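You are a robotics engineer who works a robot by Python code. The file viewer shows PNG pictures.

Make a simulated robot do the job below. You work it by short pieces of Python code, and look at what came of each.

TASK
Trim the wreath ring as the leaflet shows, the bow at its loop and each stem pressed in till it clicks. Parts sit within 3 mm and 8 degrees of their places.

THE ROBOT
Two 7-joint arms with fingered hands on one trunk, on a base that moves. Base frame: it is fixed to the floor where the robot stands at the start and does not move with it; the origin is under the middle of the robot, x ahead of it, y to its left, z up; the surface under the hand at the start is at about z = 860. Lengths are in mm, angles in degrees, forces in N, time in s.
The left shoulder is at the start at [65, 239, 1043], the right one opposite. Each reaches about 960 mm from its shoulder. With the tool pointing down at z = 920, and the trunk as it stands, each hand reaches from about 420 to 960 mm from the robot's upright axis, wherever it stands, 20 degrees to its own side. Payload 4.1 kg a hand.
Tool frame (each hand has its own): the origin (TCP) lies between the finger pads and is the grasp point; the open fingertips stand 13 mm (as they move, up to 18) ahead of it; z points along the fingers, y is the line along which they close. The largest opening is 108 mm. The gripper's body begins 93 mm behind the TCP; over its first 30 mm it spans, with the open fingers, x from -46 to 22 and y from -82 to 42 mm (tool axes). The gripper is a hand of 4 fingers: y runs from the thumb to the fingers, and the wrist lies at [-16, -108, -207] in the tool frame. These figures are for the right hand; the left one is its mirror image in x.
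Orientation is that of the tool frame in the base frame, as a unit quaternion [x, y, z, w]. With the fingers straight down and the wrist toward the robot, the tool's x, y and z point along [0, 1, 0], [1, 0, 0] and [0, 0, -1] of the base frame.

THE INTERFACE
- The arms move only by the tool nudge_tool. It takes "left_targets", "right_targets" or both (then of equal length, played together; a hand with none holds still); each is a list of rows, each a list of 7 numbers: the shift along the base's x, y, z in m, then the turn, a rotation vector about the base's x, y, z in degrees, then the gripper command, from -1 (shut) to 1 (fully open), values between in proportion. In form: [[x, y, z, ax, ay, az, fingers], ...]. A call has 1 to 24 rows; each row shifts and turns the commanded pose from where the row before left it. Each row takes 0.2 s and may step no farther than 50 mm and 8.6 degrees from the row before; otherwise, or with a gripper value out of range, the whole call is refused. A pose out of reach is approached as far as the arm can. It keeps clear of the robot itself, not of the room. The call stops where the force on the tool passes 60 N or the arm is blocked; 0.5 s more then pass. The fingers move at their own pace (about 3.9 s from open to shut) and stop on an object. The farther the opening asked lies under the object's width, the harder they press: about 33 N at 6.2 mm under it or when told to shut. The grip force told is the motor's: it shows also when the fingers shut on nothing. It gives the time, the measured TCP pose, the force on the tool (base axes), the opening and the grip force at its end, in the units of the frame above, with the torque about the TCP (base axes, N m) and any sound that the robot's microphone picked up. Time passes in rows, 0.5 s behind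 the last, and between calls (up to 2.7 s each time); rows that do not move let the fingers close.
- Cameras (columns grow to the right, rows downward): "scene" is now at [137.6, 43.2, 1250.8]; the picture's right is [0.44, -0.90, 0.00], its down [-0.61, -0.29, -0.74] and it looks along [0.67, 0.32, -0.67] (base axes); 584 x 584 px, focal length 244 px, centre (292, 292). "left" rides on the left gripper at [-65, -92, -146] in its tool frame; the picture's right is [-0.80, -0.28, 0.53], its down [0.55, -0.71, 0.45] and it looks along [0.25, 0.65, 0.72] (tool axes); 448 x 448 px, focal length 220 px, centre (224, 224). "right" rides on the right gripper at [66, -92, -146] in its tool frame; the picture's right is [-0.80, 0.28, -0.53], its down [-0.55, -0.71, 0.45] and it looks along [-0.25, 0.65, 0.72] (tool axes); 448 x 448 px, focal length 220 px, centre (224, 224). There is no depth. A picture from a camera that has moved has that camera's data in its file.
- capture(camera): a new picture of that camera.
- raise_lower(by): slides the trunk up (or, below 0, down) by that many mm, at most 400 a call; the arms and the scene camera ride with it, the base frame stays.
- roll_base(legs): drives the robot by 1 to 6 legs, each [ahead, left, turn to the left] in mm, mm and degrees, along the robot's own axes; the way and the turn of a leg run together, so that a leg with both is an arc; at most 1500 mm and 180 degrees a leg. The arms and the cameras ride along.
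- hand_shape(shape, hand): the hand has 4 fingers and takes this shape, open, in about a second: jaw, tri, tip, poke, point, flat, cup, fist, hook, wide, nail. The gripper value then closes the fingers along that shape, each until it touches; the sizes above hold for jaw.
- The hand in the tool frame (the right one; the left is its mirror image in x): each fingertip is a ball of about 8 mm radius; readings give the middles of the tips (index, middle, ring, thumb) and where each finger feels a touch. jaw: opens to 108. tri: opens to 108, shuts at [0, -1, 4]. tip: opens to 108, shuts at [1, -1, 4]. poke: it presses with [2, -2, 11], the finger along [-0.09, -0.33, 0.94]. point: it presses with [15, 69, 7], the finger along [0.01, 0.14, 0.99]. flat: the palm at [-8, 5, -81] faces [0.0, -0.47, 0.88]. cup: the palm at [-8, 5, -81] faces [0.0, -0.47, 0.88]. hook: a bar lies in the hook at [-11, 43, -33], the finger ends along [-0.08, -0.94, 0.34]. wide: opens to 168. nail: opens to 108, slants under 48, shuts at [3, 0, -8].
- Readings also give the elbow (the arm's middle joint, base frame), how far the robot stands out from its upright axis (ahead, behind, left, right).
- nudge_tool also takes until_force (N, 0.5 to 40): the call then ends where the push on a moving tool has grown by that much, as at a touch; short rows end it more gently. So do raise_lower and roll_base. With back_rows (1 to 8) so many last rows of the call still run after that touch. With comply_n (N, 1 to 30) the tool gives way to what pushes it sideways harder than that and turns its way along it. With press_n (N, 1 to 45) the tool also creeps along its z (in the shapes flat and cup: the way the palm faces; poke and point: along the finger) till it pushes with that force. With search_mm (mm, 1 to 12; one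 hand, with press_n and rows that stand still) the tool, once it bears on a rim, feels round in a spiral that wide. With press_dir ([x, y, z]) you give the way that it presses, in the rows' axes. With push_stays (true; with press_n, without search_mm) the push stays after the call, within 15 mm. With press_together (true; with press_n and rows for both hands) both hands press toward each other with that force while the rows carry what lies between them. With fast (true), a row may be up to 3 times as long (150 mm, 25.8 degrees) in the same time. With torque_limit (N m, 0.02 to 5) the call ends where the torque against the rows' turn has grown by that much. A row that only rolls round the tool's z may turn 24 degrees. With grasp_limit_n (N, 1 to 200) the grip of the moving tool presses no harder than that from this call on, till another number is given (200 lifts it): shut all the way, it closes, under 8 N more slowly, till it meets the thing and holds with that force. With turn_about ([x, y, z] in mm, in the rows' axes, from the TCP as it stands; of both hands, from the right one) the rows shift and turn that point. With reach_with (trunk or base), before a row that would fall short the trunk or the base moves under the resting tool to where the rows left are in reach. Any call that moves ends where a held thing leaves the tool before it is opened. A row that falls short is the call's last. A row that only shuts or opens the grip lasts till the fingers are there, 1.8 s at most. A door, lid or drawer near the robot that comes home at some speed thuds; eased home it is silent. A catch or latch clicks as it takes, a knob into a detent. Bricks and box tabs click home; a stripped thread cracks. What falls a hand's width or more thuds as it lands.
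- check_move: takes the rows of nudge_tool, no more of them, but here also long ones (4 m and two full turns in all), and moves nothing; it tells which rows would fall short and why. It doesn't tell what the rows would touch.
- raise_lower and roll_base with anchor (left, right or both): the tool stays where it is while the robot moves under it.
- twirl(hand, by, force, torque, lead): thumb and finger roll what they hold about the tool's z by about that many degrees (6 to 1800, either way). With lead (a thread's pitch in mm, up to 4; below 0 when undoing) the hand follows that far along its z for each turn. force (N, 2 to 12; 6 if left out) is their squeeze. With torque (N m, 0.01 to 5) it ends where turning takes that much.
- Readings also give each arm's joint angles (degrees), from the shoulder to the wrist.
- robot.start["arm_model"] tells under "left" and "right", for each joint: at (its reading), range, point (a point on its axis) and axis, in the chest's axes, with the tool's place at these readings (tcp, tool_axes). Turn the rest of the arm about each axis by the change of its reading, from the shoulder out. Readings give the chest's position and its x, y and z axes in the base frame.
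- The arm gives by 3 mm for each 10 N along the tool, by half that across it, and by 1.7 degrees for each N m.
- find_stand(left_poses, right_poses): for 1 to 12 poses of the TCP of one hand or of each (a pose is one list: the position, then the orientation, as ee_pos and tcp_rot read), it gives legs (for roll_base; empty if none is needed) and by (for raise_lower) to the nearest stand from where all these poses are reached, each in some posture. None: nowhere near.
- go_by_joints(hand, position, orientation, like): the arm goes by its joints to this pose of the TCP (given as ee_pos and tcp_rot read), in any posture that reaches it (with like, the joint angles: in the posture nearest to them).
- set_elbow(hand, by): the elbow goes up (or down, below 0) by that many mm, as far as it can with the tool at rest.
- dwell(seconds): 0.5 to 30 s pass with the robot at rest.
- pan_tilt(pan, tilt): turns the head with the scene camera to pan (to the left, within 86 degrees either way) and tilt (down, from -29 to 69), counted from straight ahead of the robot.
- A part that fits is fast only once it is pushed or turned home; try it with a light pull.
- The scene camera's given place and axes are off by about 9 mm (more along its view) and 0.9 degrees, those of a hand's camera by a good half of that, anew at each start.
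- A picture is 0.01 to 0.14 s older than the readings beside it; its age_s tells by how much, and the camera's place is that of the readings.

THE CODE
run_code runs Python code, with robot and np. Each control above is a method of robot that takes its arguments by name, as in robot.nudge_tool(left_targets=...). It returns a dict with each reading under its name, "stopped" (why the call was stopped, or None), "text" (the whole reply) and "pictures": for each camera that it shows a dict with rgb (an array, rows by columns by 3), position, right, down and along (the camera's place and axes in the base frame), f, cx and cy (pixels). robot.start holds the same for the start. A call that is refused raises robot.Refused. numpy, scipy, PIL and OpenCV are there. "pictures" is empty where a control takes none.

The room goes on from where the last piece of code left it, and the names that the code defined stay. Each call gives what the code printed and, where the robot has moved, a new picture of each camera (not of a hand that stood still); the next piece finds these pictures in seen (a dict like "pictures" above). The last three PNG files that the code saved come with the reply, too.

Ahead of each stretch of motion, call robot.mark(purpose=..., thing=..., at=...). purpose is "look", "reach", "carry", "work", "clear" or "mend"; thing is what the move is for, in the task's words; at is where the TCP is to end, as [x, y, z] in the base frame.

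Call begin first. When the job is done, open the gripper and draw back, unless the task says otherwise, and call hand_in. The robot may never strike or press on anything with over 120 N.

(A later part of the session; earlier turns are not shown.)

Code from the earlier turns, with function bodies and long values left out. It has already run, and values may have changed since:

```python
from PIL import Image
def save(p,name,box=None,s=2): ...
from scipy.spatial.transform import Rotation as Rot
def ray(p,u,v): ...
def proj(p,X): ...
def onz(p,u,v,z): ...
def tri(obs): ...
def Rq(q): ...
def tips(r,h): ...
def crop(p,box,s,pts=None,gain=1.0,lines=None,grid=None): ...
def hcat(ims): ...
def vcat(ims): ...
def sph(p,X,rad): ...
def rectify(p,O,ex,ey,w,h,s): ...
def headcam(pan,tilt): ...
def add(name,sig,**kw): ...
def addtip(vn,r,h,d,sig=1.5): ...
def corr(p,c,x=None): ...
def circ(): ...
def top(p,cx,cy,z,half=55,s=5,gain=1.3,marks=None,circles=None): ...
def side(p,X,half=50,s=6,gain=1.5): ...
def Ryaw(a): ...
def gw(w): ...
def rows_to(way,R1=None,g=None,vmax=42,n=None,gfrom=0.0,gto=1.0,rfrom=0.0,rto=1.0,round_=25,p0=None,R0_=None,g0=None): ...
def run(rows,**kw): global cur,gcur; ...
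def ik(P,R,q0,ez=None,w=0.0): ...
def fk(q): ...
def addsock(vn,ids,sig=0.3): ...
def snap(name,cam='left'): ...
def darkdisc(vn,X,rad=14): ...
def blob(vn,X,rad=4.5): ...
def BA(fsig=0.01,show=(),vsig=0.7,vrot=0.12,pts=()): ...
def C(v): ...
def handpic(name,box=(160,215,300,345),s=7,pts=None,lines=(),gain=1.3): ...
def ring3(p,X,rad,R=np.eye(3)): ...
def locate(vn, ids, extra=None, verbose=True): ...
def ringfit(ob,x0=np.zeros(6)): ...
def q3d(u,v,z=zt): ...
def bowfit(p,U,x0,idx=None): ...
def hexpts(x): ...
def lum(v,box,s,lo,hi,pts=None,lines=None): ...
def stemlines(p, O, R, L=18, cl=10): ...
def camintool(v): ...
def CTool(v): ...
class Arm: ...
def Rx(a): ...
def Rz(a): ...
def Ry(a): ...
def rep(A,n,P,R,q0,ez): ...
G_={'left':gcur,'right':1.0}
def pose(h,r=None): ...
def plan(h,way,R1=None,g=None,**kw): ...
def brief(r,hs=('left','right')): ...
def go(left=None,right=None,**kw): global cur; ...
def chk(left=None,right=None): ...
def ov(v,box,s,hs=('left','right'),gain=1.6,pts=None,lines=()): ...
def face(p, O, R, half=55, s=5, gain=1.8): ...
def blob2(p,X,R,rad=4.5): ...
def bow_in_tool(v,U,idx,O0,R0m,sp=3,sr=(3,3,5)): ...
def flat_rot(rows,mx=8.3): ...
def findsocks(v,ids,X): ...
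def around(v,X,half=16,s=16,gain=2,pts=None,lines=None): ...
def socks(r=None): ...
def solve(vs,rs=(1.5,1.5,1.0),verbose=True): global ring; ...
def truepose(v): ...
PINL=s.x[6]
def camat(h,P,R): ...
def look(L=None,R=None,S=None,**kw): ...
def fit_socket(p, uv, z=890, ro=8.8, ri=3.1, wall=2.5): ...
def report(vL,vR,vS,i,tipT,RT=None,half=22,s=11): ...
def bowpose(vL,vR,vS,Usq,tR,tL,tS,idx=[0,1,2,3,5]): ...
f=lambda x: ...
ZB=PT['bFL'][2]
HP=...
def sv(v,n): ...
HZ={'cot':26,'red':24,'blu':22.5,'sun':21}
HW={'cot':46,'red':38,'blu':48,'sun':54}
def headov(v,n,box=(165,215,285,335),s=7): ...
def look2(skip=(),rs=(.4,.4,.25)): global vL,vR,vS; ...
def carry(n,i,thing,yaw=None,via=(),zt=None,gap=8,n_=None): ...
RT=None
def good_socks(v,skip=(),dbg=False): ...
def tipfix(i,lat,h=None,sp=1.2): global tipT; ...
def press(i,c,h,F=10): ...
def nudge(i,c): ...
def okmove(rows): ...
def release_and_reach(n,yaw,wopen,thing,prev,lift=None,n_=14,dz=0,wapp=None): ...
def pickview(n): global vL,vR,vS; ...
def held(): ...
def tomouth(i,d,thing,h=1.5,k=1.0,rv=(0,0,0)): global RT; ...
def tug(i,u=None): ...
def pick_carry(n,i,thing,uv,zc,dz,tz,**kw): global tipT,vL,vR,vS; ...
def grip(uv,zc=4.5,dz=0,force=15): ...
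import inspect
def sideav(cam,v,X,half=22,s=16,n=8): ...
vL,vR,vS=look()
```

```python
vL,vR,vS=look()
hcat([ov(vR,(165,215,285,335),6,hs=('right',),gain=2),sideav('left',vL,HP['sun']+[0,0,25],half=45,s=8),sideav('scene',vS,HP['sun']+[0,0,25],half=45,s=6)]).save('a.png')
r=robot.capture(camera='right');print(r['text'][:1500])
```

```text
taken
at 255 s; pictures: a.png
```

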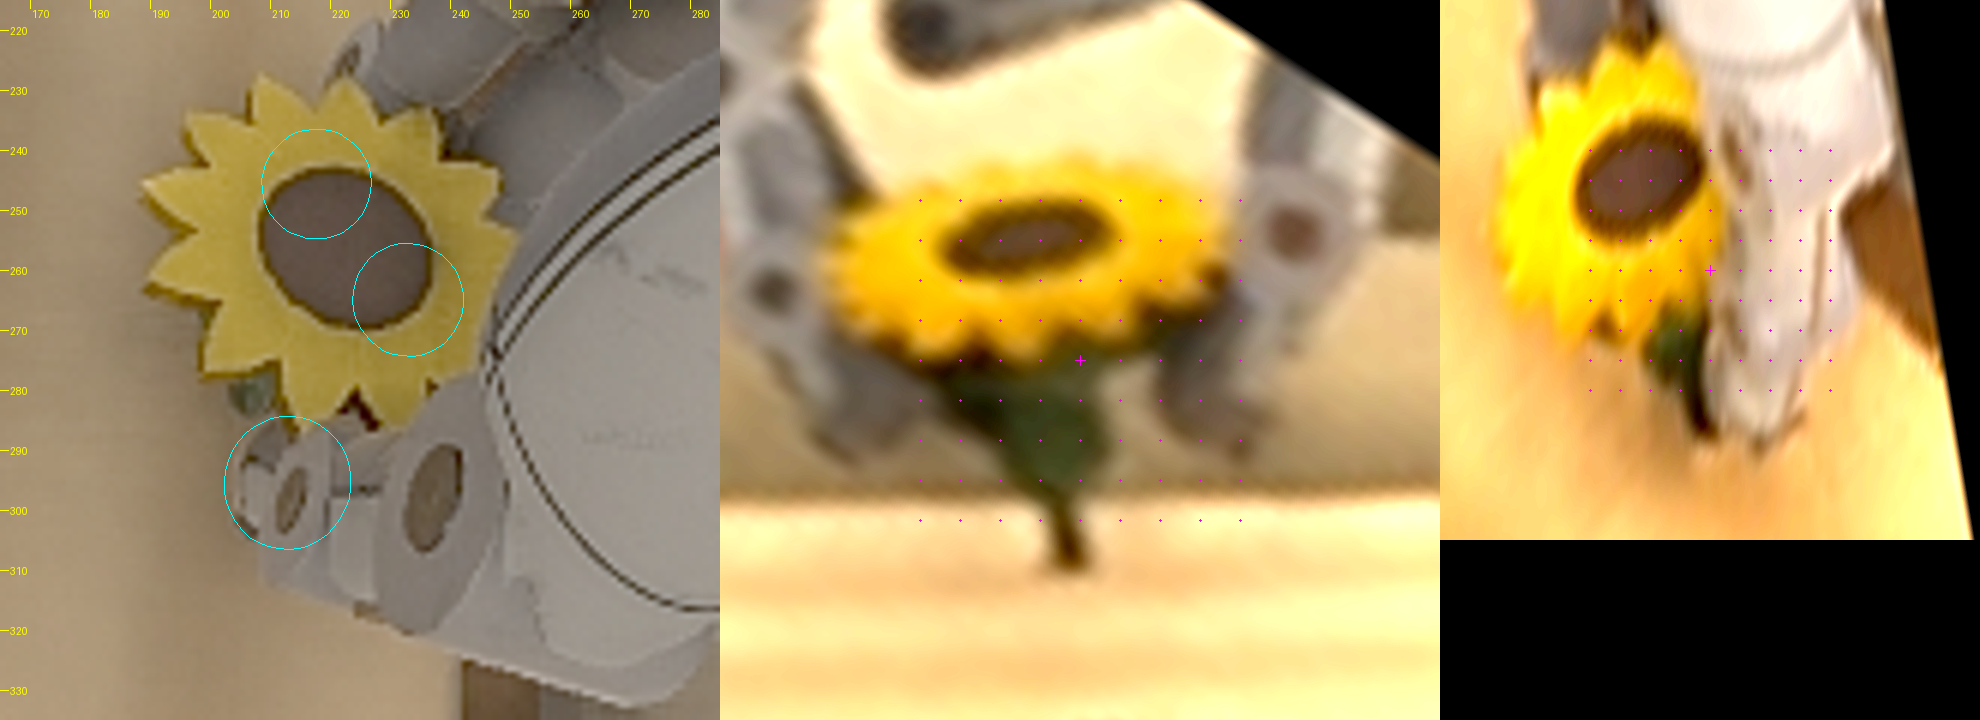

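```python
for z in (-15,-16,-17,-18): print(onz(CTool(vR),222.4,256.3,z))
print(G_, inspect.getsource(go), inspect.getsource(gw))
```

```text
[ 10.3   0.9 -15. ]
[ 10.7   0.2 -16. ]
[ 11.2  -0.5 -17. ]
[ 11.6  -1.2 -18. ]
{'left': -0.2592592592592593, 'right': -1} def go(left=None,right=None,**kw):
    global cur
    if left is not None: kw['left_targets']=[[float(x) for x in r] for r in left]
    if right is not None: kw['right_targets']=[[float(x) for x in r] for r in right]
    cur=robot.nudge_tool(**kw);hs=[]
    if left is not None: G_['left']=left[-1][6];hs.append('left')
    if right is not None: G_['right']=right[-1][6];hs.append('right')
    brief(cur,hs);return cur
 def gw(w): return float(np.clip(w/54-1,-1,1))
at 255 s; pictures: none, as the robot has not moved
```

```python
P,R=pose('right');m=R@[-9.5,-1,0]
robot.mark(purpose="mend",thing='sunflower',at=(P+m+[0,0,-7]).round().tolist())
go(right=[[m[0]*.55/1000,m[1]*.55/1000,-.001,0,0,0,gw(23)],[m[0]*.45/1000,m[1]*.45/1000,-.002,0,0,0,gw(23)],[0,0,-.004,0,0,0,gw(23)],[0,0,0,0,0,0,gw(60)]],grasp_limit_n=6)
vL,vR,vS=look()
hcat([ov(vR,(165,215,285,335),6,hs=('right',),gain=2),sideav('left',vL,HP['sun']+[0,0,25],half=45,s=8),sideav('scene',vS,HP['sun']+[0,0,25],half=45,s=6)]).save('a.png')
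```

```text
t 257.2 stop None
  right pos [487.5, 102.9, 914.2] rot [0.1, 0.2, -10.1] F [0.4, -0.5, 0.4] M [0.05, 0.0, -0.01] w 60.0 gf 0.1
    tips [[9.8, 38.7, 3.6], [-8.9, 37.8, 4.3], [-27.0, -7.8, -60.5], [-4.3, -38.3, 2.8]] elbow [187.1, -58.4, 1348.3] q [100.4, 62.8, -121.1, 94.7, -116.7, 37.7, -97.6]
at 257 s; pictures: scene, right, a.png
```

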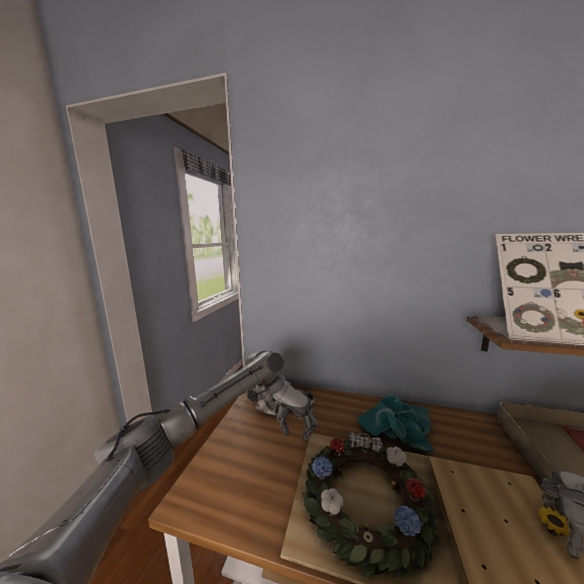

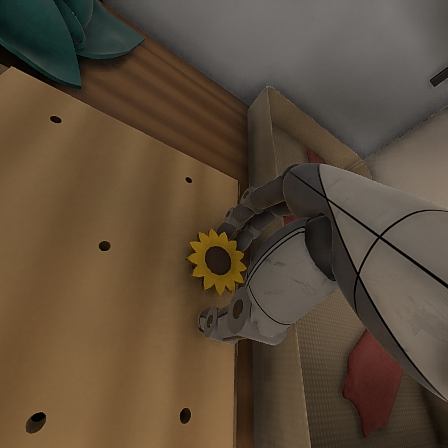

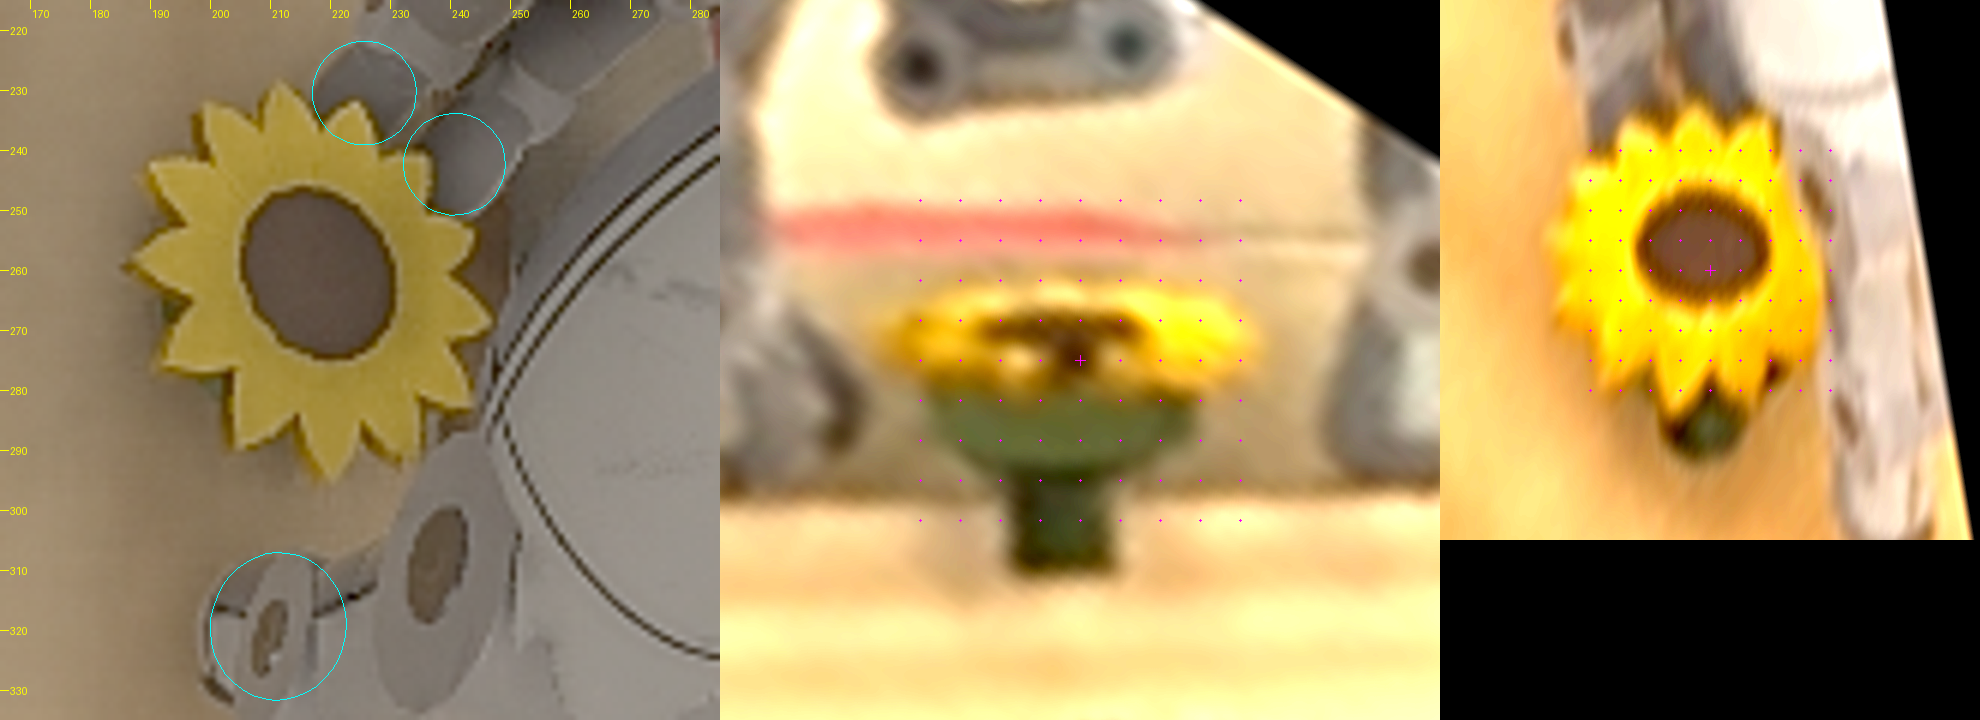

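```python
from scipy.optimize import least_squares
def holecent(v,u,w,r=13):
    a=C(v)['rgb'].astype(float).sum(2)[w-r:w+r+1,u-r:u+r+1];bg=np.percentile(a,70);m=a<bg*0.72
    from scipy import ndimage
    m=ndimage.binary_fill_holes(m);yy,xx=np.nonzero(m);return xx.mean()+u-r,yy.mean()+w-r
ex=HP['bluA']-HP['redB']
H=[(HP['bluA']+ex,(56,119)),(HP['sun']+ex,(188,180)),(HP['bluA'],(104,245)),(HP['redB'],(36,423)),(HP['cotB'],(185,415))]
uvs=[holecent(vR,*h[1]) for h in H];print(np.round(uvs,1))
ct=CTool(vR);P,R=pose('right')
def res(x):
    Rr=Rot.from_rotvec(np.radians(x[3:])).as_matrix()@R;o=[]
    for (X,_),uv in zip(H,uvs):
        Y=Rr.T@(X-x[:3])-ct['position'];z=Y@ct['along'];o+=[(ct['cx']+ct['f']*(Y@ct['right'])/z-uv[0]-0.5)/.5,(ct['cy']+ct['f']*(Y@ct['down'])/z-uv[1]-0.5)/.5]
    return np.r_[o,x[3:]/0.3]
s=least_squares(res,np.r_[P,0,0,0]);print(s.x,P,s.fun.round(1))
tips=np.array([(281,80),(358,100),(431,152),(477,228),(494,320),(473,410),(408,466),(331,482),(229,453),(159,372),(122,265),(142,168),(199,102)])/6+[165,215]
for z in (-10,-8.5,-7):
    Q=np.array([onz(ct,*t,z) for t in tips]);c=Q.mean(0);print(z,c,np.linalg.norm(Q-c,axis=1).mean().round(2),np.linalg.norm(Q-c,axis=1).std().round(2), (s.x[:3]+R@c)-HP['sun'])
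```

```text
[[ 55.2 119.1]
 [188.3 179.5]
 [104.1 245.6]
 [ 35.3 422.3]
 [184.8 415.4]]
[474.7  88.  913.   -1.    3.2 -10.7] [487.5 102.9 914.2] [ 84.   35.3  -9.5 -29.3 -59.3  -2.   -1.7  24.8   1.9 -41.3  -3.4  10.5
 -35.7]
-10 [ 10.   -0.3 -10. ] 27.19 0.56 [-10.9 -16.1  28.8]
-8.5 [ 9.4  0.7 -8.5] 27.49 0.56 [-10.1 -16.9  27.3]
-7 [ 8.8  1.7 -7. ] 27.79 0.57 [ -9.2 -17.6  25.8]
at 257 s; pictures: none, as the robot has not moved
```

```python
ptips=tips;del tips
for uv in uvs: print(onz(C(vR),uv[0]+.5,uv[1]+.5,ZB))
print(HP)
```

```text
[564.6 268.3 894.3]
[578.2 150.3 894.3]
[478.8 190.4 894.3]
[385.5 179.4 894.3]
[394.4 103.  894.3]
{'cotA': array([565.2, 270.4, 894.3]), 'redA': array([468.7, 269. , 894.3]), 'bluA': array([477.9, 191.5, 894.3]), 'sun': array([487.1, 114. , 894.3]), 'bluB': array([373.3, 257.6, 894.3]), 'redB': array([382.6, 180.1, 894.3]), 'cotB': array([391.8, 102.7, 894.3])}
at 257 s; pictures: none, as the robot has not moved
```

```python
import linecache,re
src=[l for k,v in linecache.cache.items() if len(v)>2 and not k.endswith('.py') for l in v[2]]
fn=go.__code__.co_filename;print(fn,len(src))
idx=[i for i,l in enumerate(src) if l.startswith('def tips(')]
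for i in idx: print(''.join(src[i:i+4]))
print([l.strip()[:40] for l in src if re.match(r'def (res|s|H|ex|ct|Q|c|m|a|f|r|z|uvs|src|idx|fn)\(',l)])
H=[HP['cotA'],None,HP['bluA'],HP['redB'],HP['cotB']]
def res_(x):
    Rr=Rot.from_rotvec(np.radians(x[3:])).as_matrix()@R;o=[]
    for X,uv in zip(H,uvs):
        if X is None: continue
        Y=Rr.T@(X-x[:3])-ct['position'];z=Y@ct['along'];o+=[(ct['cx']+ct['f']*(Y@ct['right'])/z-uv[0]-0.5)/.5,(ct['cy']+ct['f']*(Y@ct['down'])/z-uv[1]-0.5)/.5]
    return np.r_[o,x[3:]/0.3]
s_=least_squares(res_,np.r_[P,0,0,0]);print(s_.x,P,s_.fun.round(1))
for z in (-10,-8.5,-7):
    Q=np.array([onz(ct,*t,z) for t in ptips]);c=Q.mean(0);print(z,c,(s_.x[:3]+R@c)-HP['sun'])
```

```text
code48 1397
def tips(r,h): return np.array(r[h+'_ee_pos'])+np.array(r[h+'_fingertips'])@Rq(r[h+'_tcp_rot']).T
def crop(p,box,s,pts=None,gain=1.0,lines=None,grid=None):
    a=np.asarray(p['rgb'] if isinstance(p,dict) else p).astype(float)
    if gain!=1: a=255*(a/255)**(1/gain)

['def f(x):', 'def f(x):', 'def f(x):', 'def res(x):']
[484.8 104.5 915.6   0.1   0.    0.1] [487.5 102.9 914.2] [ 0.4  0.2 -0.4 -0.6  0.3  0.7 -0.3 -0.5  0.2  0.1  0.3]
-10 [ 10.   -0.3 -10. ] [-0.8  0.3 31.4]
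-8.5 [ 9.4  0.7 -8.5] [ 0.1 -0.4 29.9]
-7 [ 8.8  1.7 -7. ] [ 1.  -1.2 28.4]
at 257 s; pictures: none, as the robot has not moved
```

```python
def tips(r,h): return np.array(r[h+'_ee_pos'])+np.array(r[h+'_fingertips'])@Rq(r[h+'_tcp_rot']).T
P,R=pose('right');m=R@[9.4,1.2,0]+[0,0,11]
robot.mark(purpose="reach",thing='sunflower',at=(P+m).round().tolist())
go(right=[[*(m*a/1000),0,0,0,gw(60)] for a in (.4,.4,.2)],grasp_limit_n=12)
vL,vR,vS=look()
hcat([ov(vR,(165,215,285,335),7,hs=('right',),gain=2),sideav('left',vL,HP['sun']+[0,0,25],half=55,s=8)]).save('a.png')
```

```text
t 258.2 stop None
  right pos [489.2, 112.8, 924.3] rot [-0.1, 0.2, -10.1] F [-0.9, 0.9, -0.7] M [0.0, -0.01, 0.01] w 60.4 gf 0.2
    tips [[9.9, 37.3, 4.5], [-8.9, 37.8, 4.3], [-27.0, -7.8, -60.5], [-4.3, -38.3, 2.8]] elbow [191.1, -52.2, 1353.3] q [102.2, 62.0, -121.8, 94.9, -115.3, 38.3, -97.6]
at 258 s; pictures: scene, right, a.png
```

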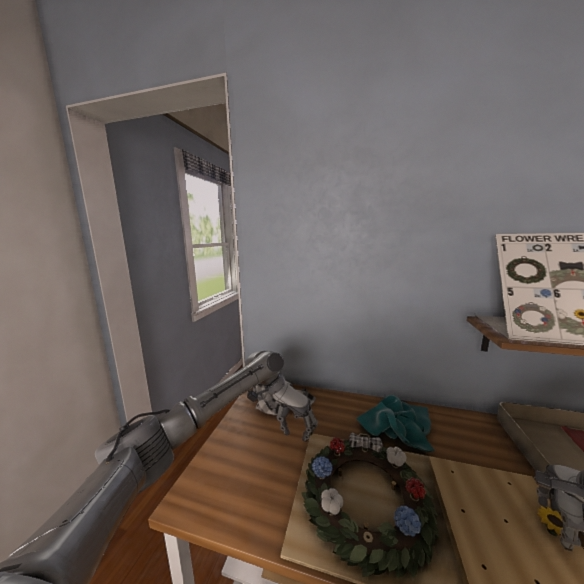

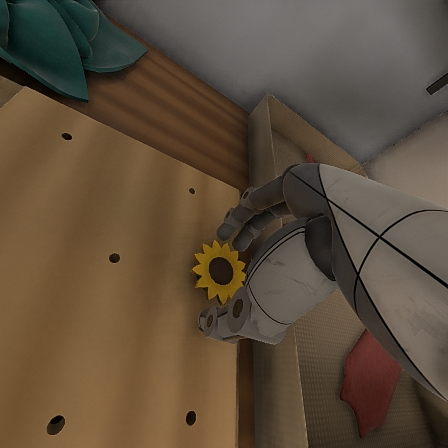

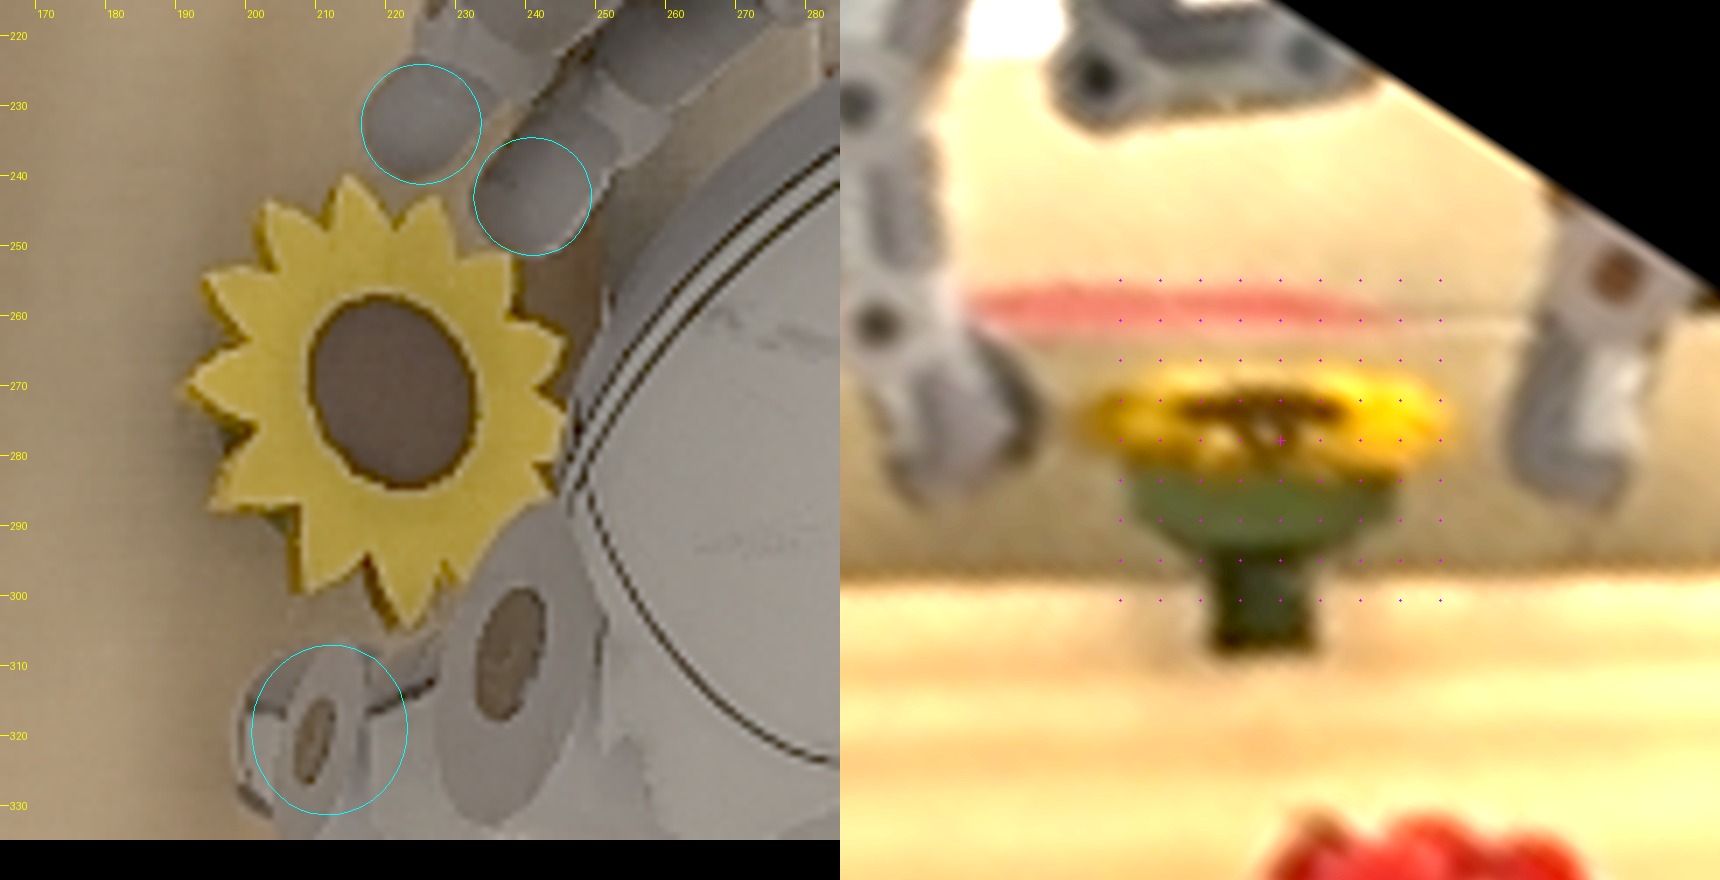

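```python
print(onz(CTool(vR),220.9,270.9,1.5))
go(right=[[0,0,.001,0,0,0,gw(54)],[0,0,0,0,0,0,gw(38)]],grasp_limit_n=12)
vL,vR,vS=look()
hcat([ov(vR,(165,215,285,335),7,hs=('right',),gain=2),sideav('left',vL,HP['sun']+[0,0,25],half=55,s=8)]).save('a.png')
```

```text
[ 0.4 -0.5  1.5]
t 259.9 stop None
  right pos [489.6, 112.5, 925.0] rot [0.0, 0.3, -10.1] F [1.1, 0.6, 0.1] M [0.0, 0.0, -0.01] w 42.3 gf 12.3
    tips [[9.9, 30.1, 5.4], [-9.6, 27.7, 4.2], [-26.9, -8.7, -63.7], [-2.1, -29.6, 3.4]] elbow [191.1, -52.2, 1353.3] q [102.3, 62.1, -121.8, 94.8, -114.9, 38.2, -97.9]
  >> right_touch: [[8.4, 23.6, 4.2], [-6.4, 22.6, 4.3], -, [-1.9, -23.6, 3.0]]
at 260 s; pictures: scene, right, a.png
```

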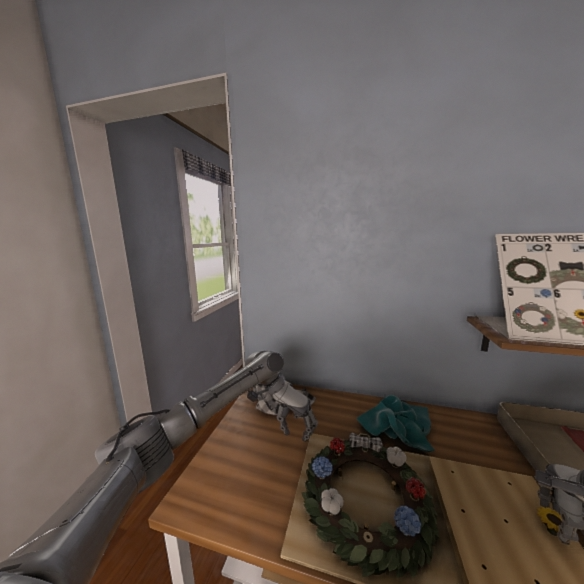

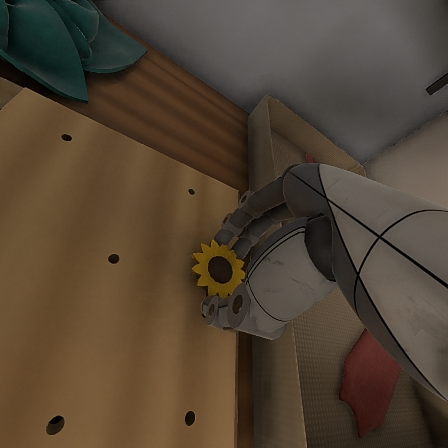

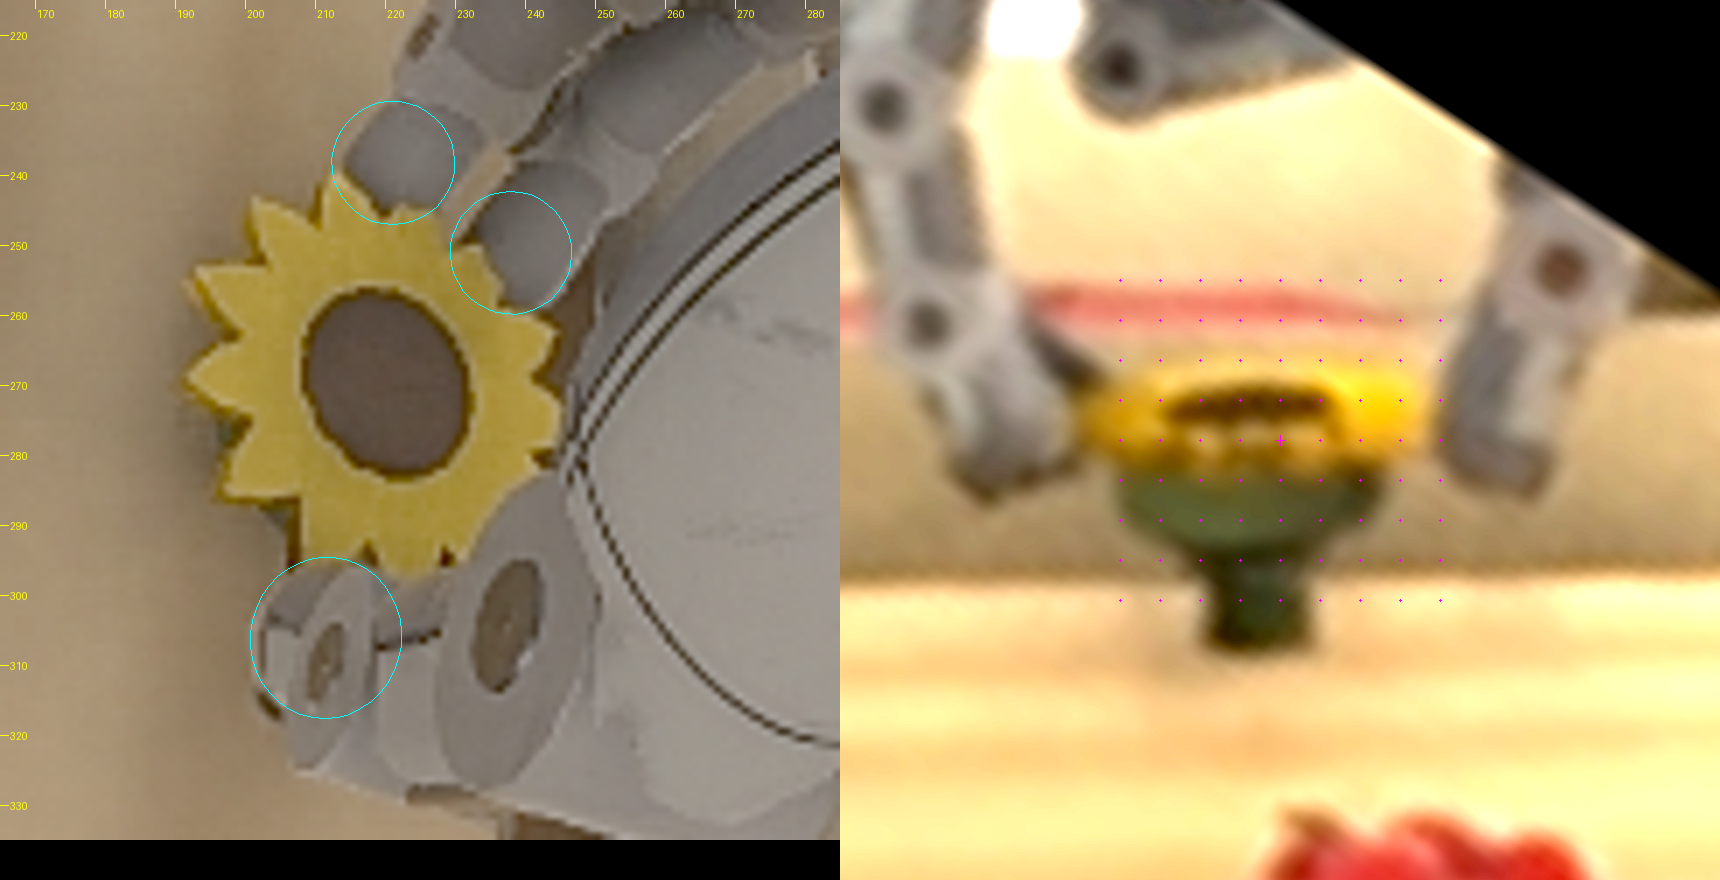

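```python
X=socks()[4]
hcat([side(C(vL),X+[0,0,15],50,6,gain=2),Image.fromarray(C(vL)['rgb']).resize((672,672))]).save('a.png')
print(C(vL)['position'],C(vS)['position'],X)
```

```text
[ 449.5  751.1 1044.1] [ -44.5  452.9 1477.6] [341.9 455.  899.9]
at 260 s; pictures: a.png
```

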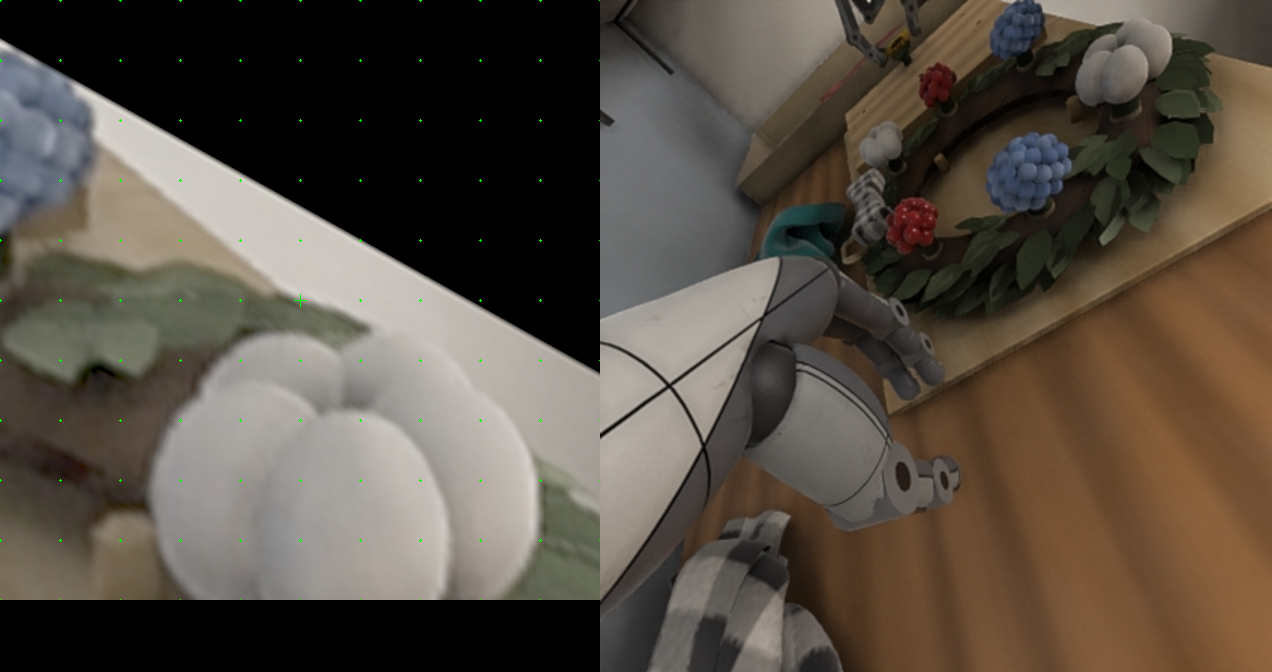

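```python
tipT=np.array([0.3,-1.0,51.8]);v1=vR
P,R=pose('right');Rt=Rz(10)@R
Pt=socks()[4]+[0,0,8]-Rt@tipT;Ptrue=HP['sun']-[0,0,PINL]-R@tipT;zt=Ptrue[2]+74
robot.mark(purpose="carry",thing='sunflower',at=(Pt-[0,0,28]).round().tolist())
rows=plan('right',[[*Ptrue[:2],zt],[*Pt[:2],zt],Pt],Rt,-1,g0=-1,p0=Ptrue,round_=18,vmax=30,n=20,rfrom=0.2,rto=0.85)
w=np.sin(np.linspace(0,np.pi,len(rows)+2)[1:-1]);w/=w.sum()
lrows=[[0,0,.06*a,0,0,0,G_['left']] for a in w]
chk(left=lrows,right=rows);go(left=lrows,right=rows,grasp_limit_n=14)
vL,vR,vS=look();d,im=report(vL,vR,vS,4,tipT,RT,half=25,s=10)
vcat([im,hcat([ov(v,(175,225,265,325),5,hs=(),gain=2) for v in (v1,vR)])]).save('a.png')
```

```text
20 rows: every row is in reach
t 265.1 stop None
  left pos [532.8, 682.4, 959.4] rot [0.1, -0.1, -80.0] F [0.2, -0.1, -0.6] M [-0.04, 0.07, -0.02] w 40.2 gf 0.0
    tips [[-8.6, 27.2, 4.5], [9.3, 28.1, 3.8], [27.7, -9.1, -59.8], [2.8, -28.3, 2.8]] elbow [195.4, 869.2, 1118.8] q [55.6, 49.0, -33.6, 77.9, 95.2, -82.3, -49.2]
  right pos [343.3, 454.1, 959.9] rot [0.3, 0.2, 0.0] F [-0.2, -0.3, 0.3] M [0.02, 0.0, -0.01] w 41.5 gf 14.1
    tips [[9.6, 28.4, 3.6], [-9.5, 27.2, 4.6], [-26.8, -3.4, -71.0], [-2.3, -30.6, 3.1]] elbow [253.4, 190.8, 1391.8] q [114.1, 26.3, -107.6, 107.7, -113.6, 62.5, -64.9]
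  >> right_touch: [[9.2, 23.9, 3.8], [-7.6, 22.5, 3.6], -, [-1.5, -24.0, 3.2]]
hand [342.1 453.3 959.3] tip - hole [-1.0, -1.26, 7.61]
at 265 s; pictures: scene, right, left, a.png
```

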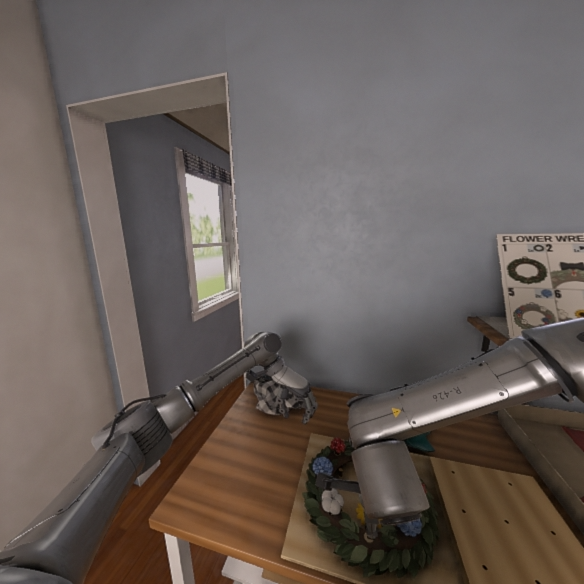

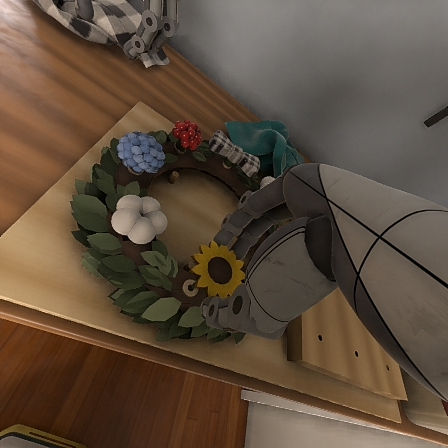

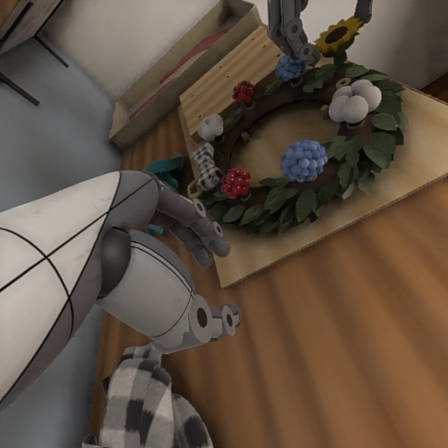

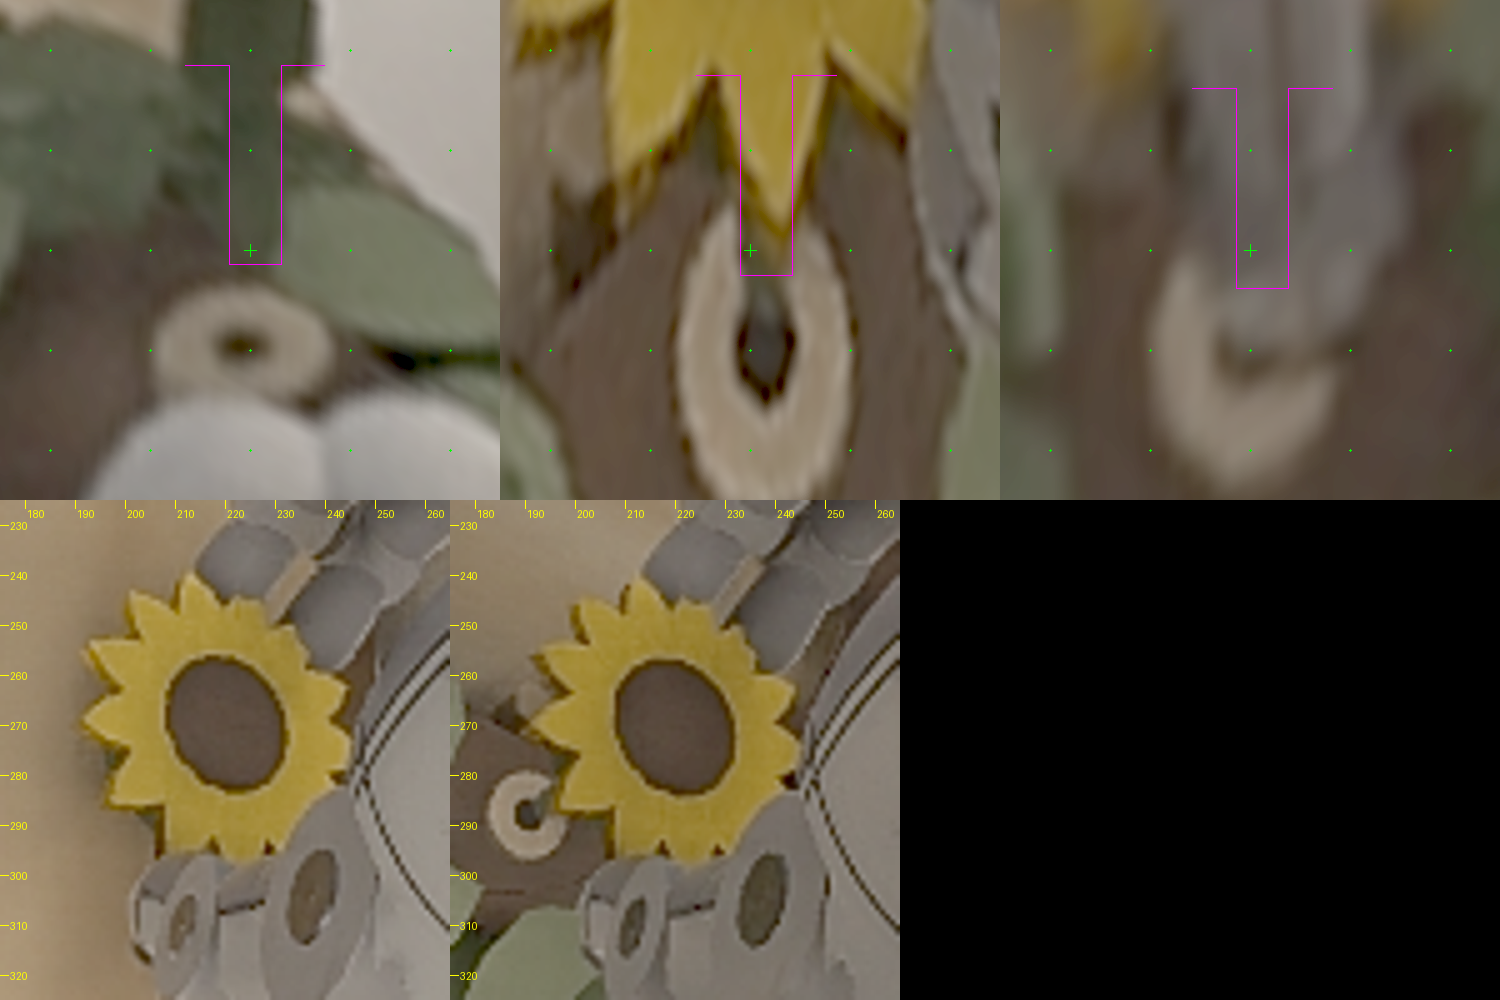

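```python
hcat([sideav('left',vL,socks()[4]+[0,0,15]),sideav('right',vR,socks()[4]+[0,0,15])]).save('a.png')
```

```text
at 265 s; pictures: a.png
```

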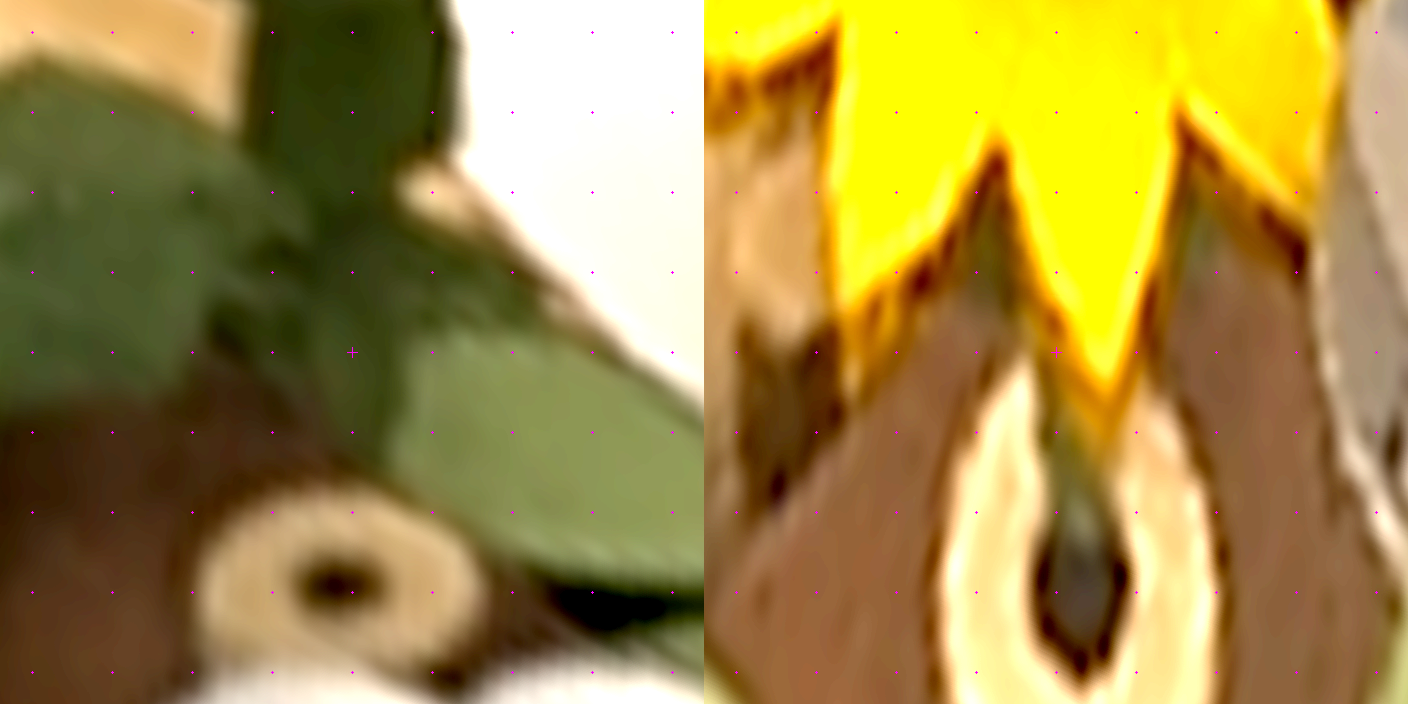

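```python
def look2(skip=(),rs=None):
    global vL,vR,vS
    vL,vR,vS=look()
d=tipfix(4,(1.3,-0.2,None),7.8,sp=4)
d=tomouth(4,d,'sunflower',k=0.7,h=2)
hcat([sideav('left',vL,socks()[4]+[0,0,15]),sideav('right',vR,socks()[4]+[0,0,15])]).save('a.png')
```

```text
offset [-1.   0.9  7.8] tipT [ 2.5 -1.  51.6]
t 266.6 stop None
  right pos [343.8, 454.4, 954.6] rot [0.2, 0.2, 0.0] F [-0.6, 0.5, 0.2] M [0.0, -0.01, 0.01] w 41.5 gf 13.4
    tips [[9.6, 28.4, 3.6], [-9.5, 27.2, 4.6], [-26.8, -3.4, -71.0], [-2.3, -30.6, 3.1]] elbow [256.3, 193.4, 1388.0] q [113.5, 25.9, -107.8, 107.4, -114.2, 62.4, -64.7]
  >> right_touch: [[9.0, 23.8, 3.1], [-6.5, 21.9, 3.6], -, [-1.6, -23.5, 3.1]]
hand [343.6 454.7 955.1] tip - hole [0.47, 2.3, 3.63]
at 267 s; pictures: scene, right, a.png
```

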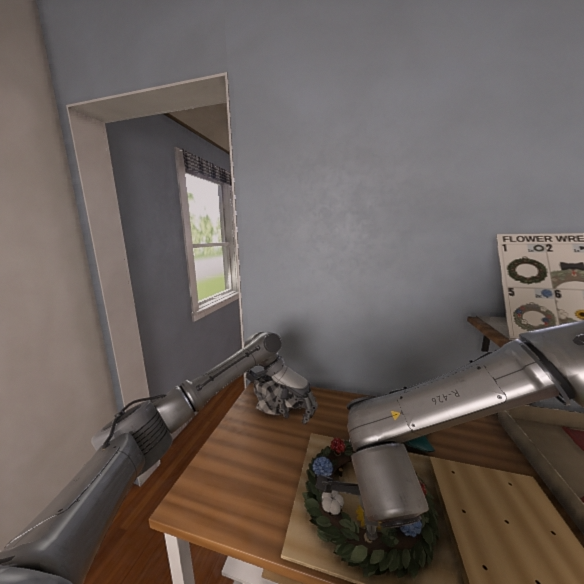

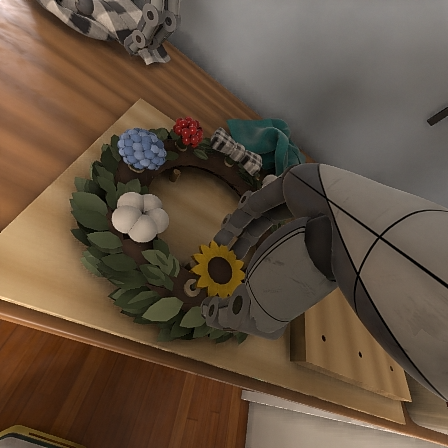

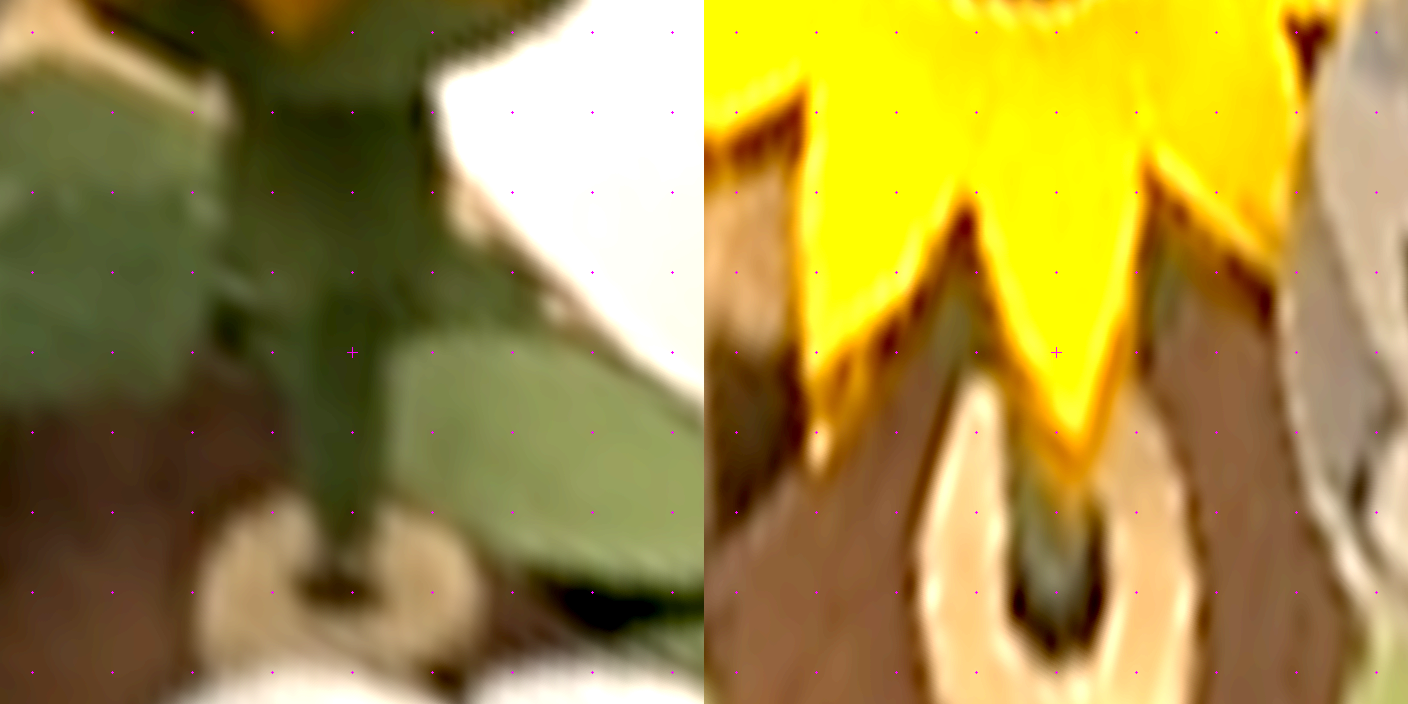

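```python
ok=press(4,(0.1,-0.5),1.8,F=8);print(ok)
```

```text
t 268.5 stop None
  right pos [344.3, 453.0, 944.0] rot [0.2, 0.2, 0.0] F [-0.8, 0.0, -0.3] M [0.01, -0.01, -0.01] w 41.5 gf 14.3
    tips [[9.6, 28.4, 3.6], [-9.5, 27.2, 4.6], [-26.8, -3.4, -71.0], [-2.3, -30.6, 3.1]] elbow [259.6, 195.5, 1380.5] q [112.6, 25.4, -108.2, 107.4, -115.5, 62.5, -63.8]
  >> right_touch: [[8.5, 23.5, 3.4], [-6.9, 21.8, 4.8], -, [-1.3, -24.1, 2.8]]
t 271.7 stop stopped in row 12 (right hand): the force on the tool changed by as much as was asked; the commanded pose now lies on the row's line, as far along as the tool got
  right pos [345.0, 453.5, 930.9] rot [0.3, 0.2, 0.0] F [-2.0, 0.3, 2.1] M [0.01, -0.06, 0.01] w 41.5 gf 14.1
    tips [[10.0, 28.4, 4.2], [-9.3, 25.2, 4.3], [-26.8, -3.4, -71.0], [-2.5, -30.0, 3.1]] elbow [262.8, 196.7, 1369.6] q [111.2, 24.4, -108.7, 106.8, -117.2, 62.5, -62.7]
  >> right_touch: [[10.0, 23.3, 3.1], [-6.6, 20.3, 4.1], -, [-2.3, -25.4, 2.6]]
  >> heard: snap
hand [343.4 452.  930.8] tip - hole [0.18, -0.37, -20.65]
True
at 272 s; pictures: scene, right, a.png
```

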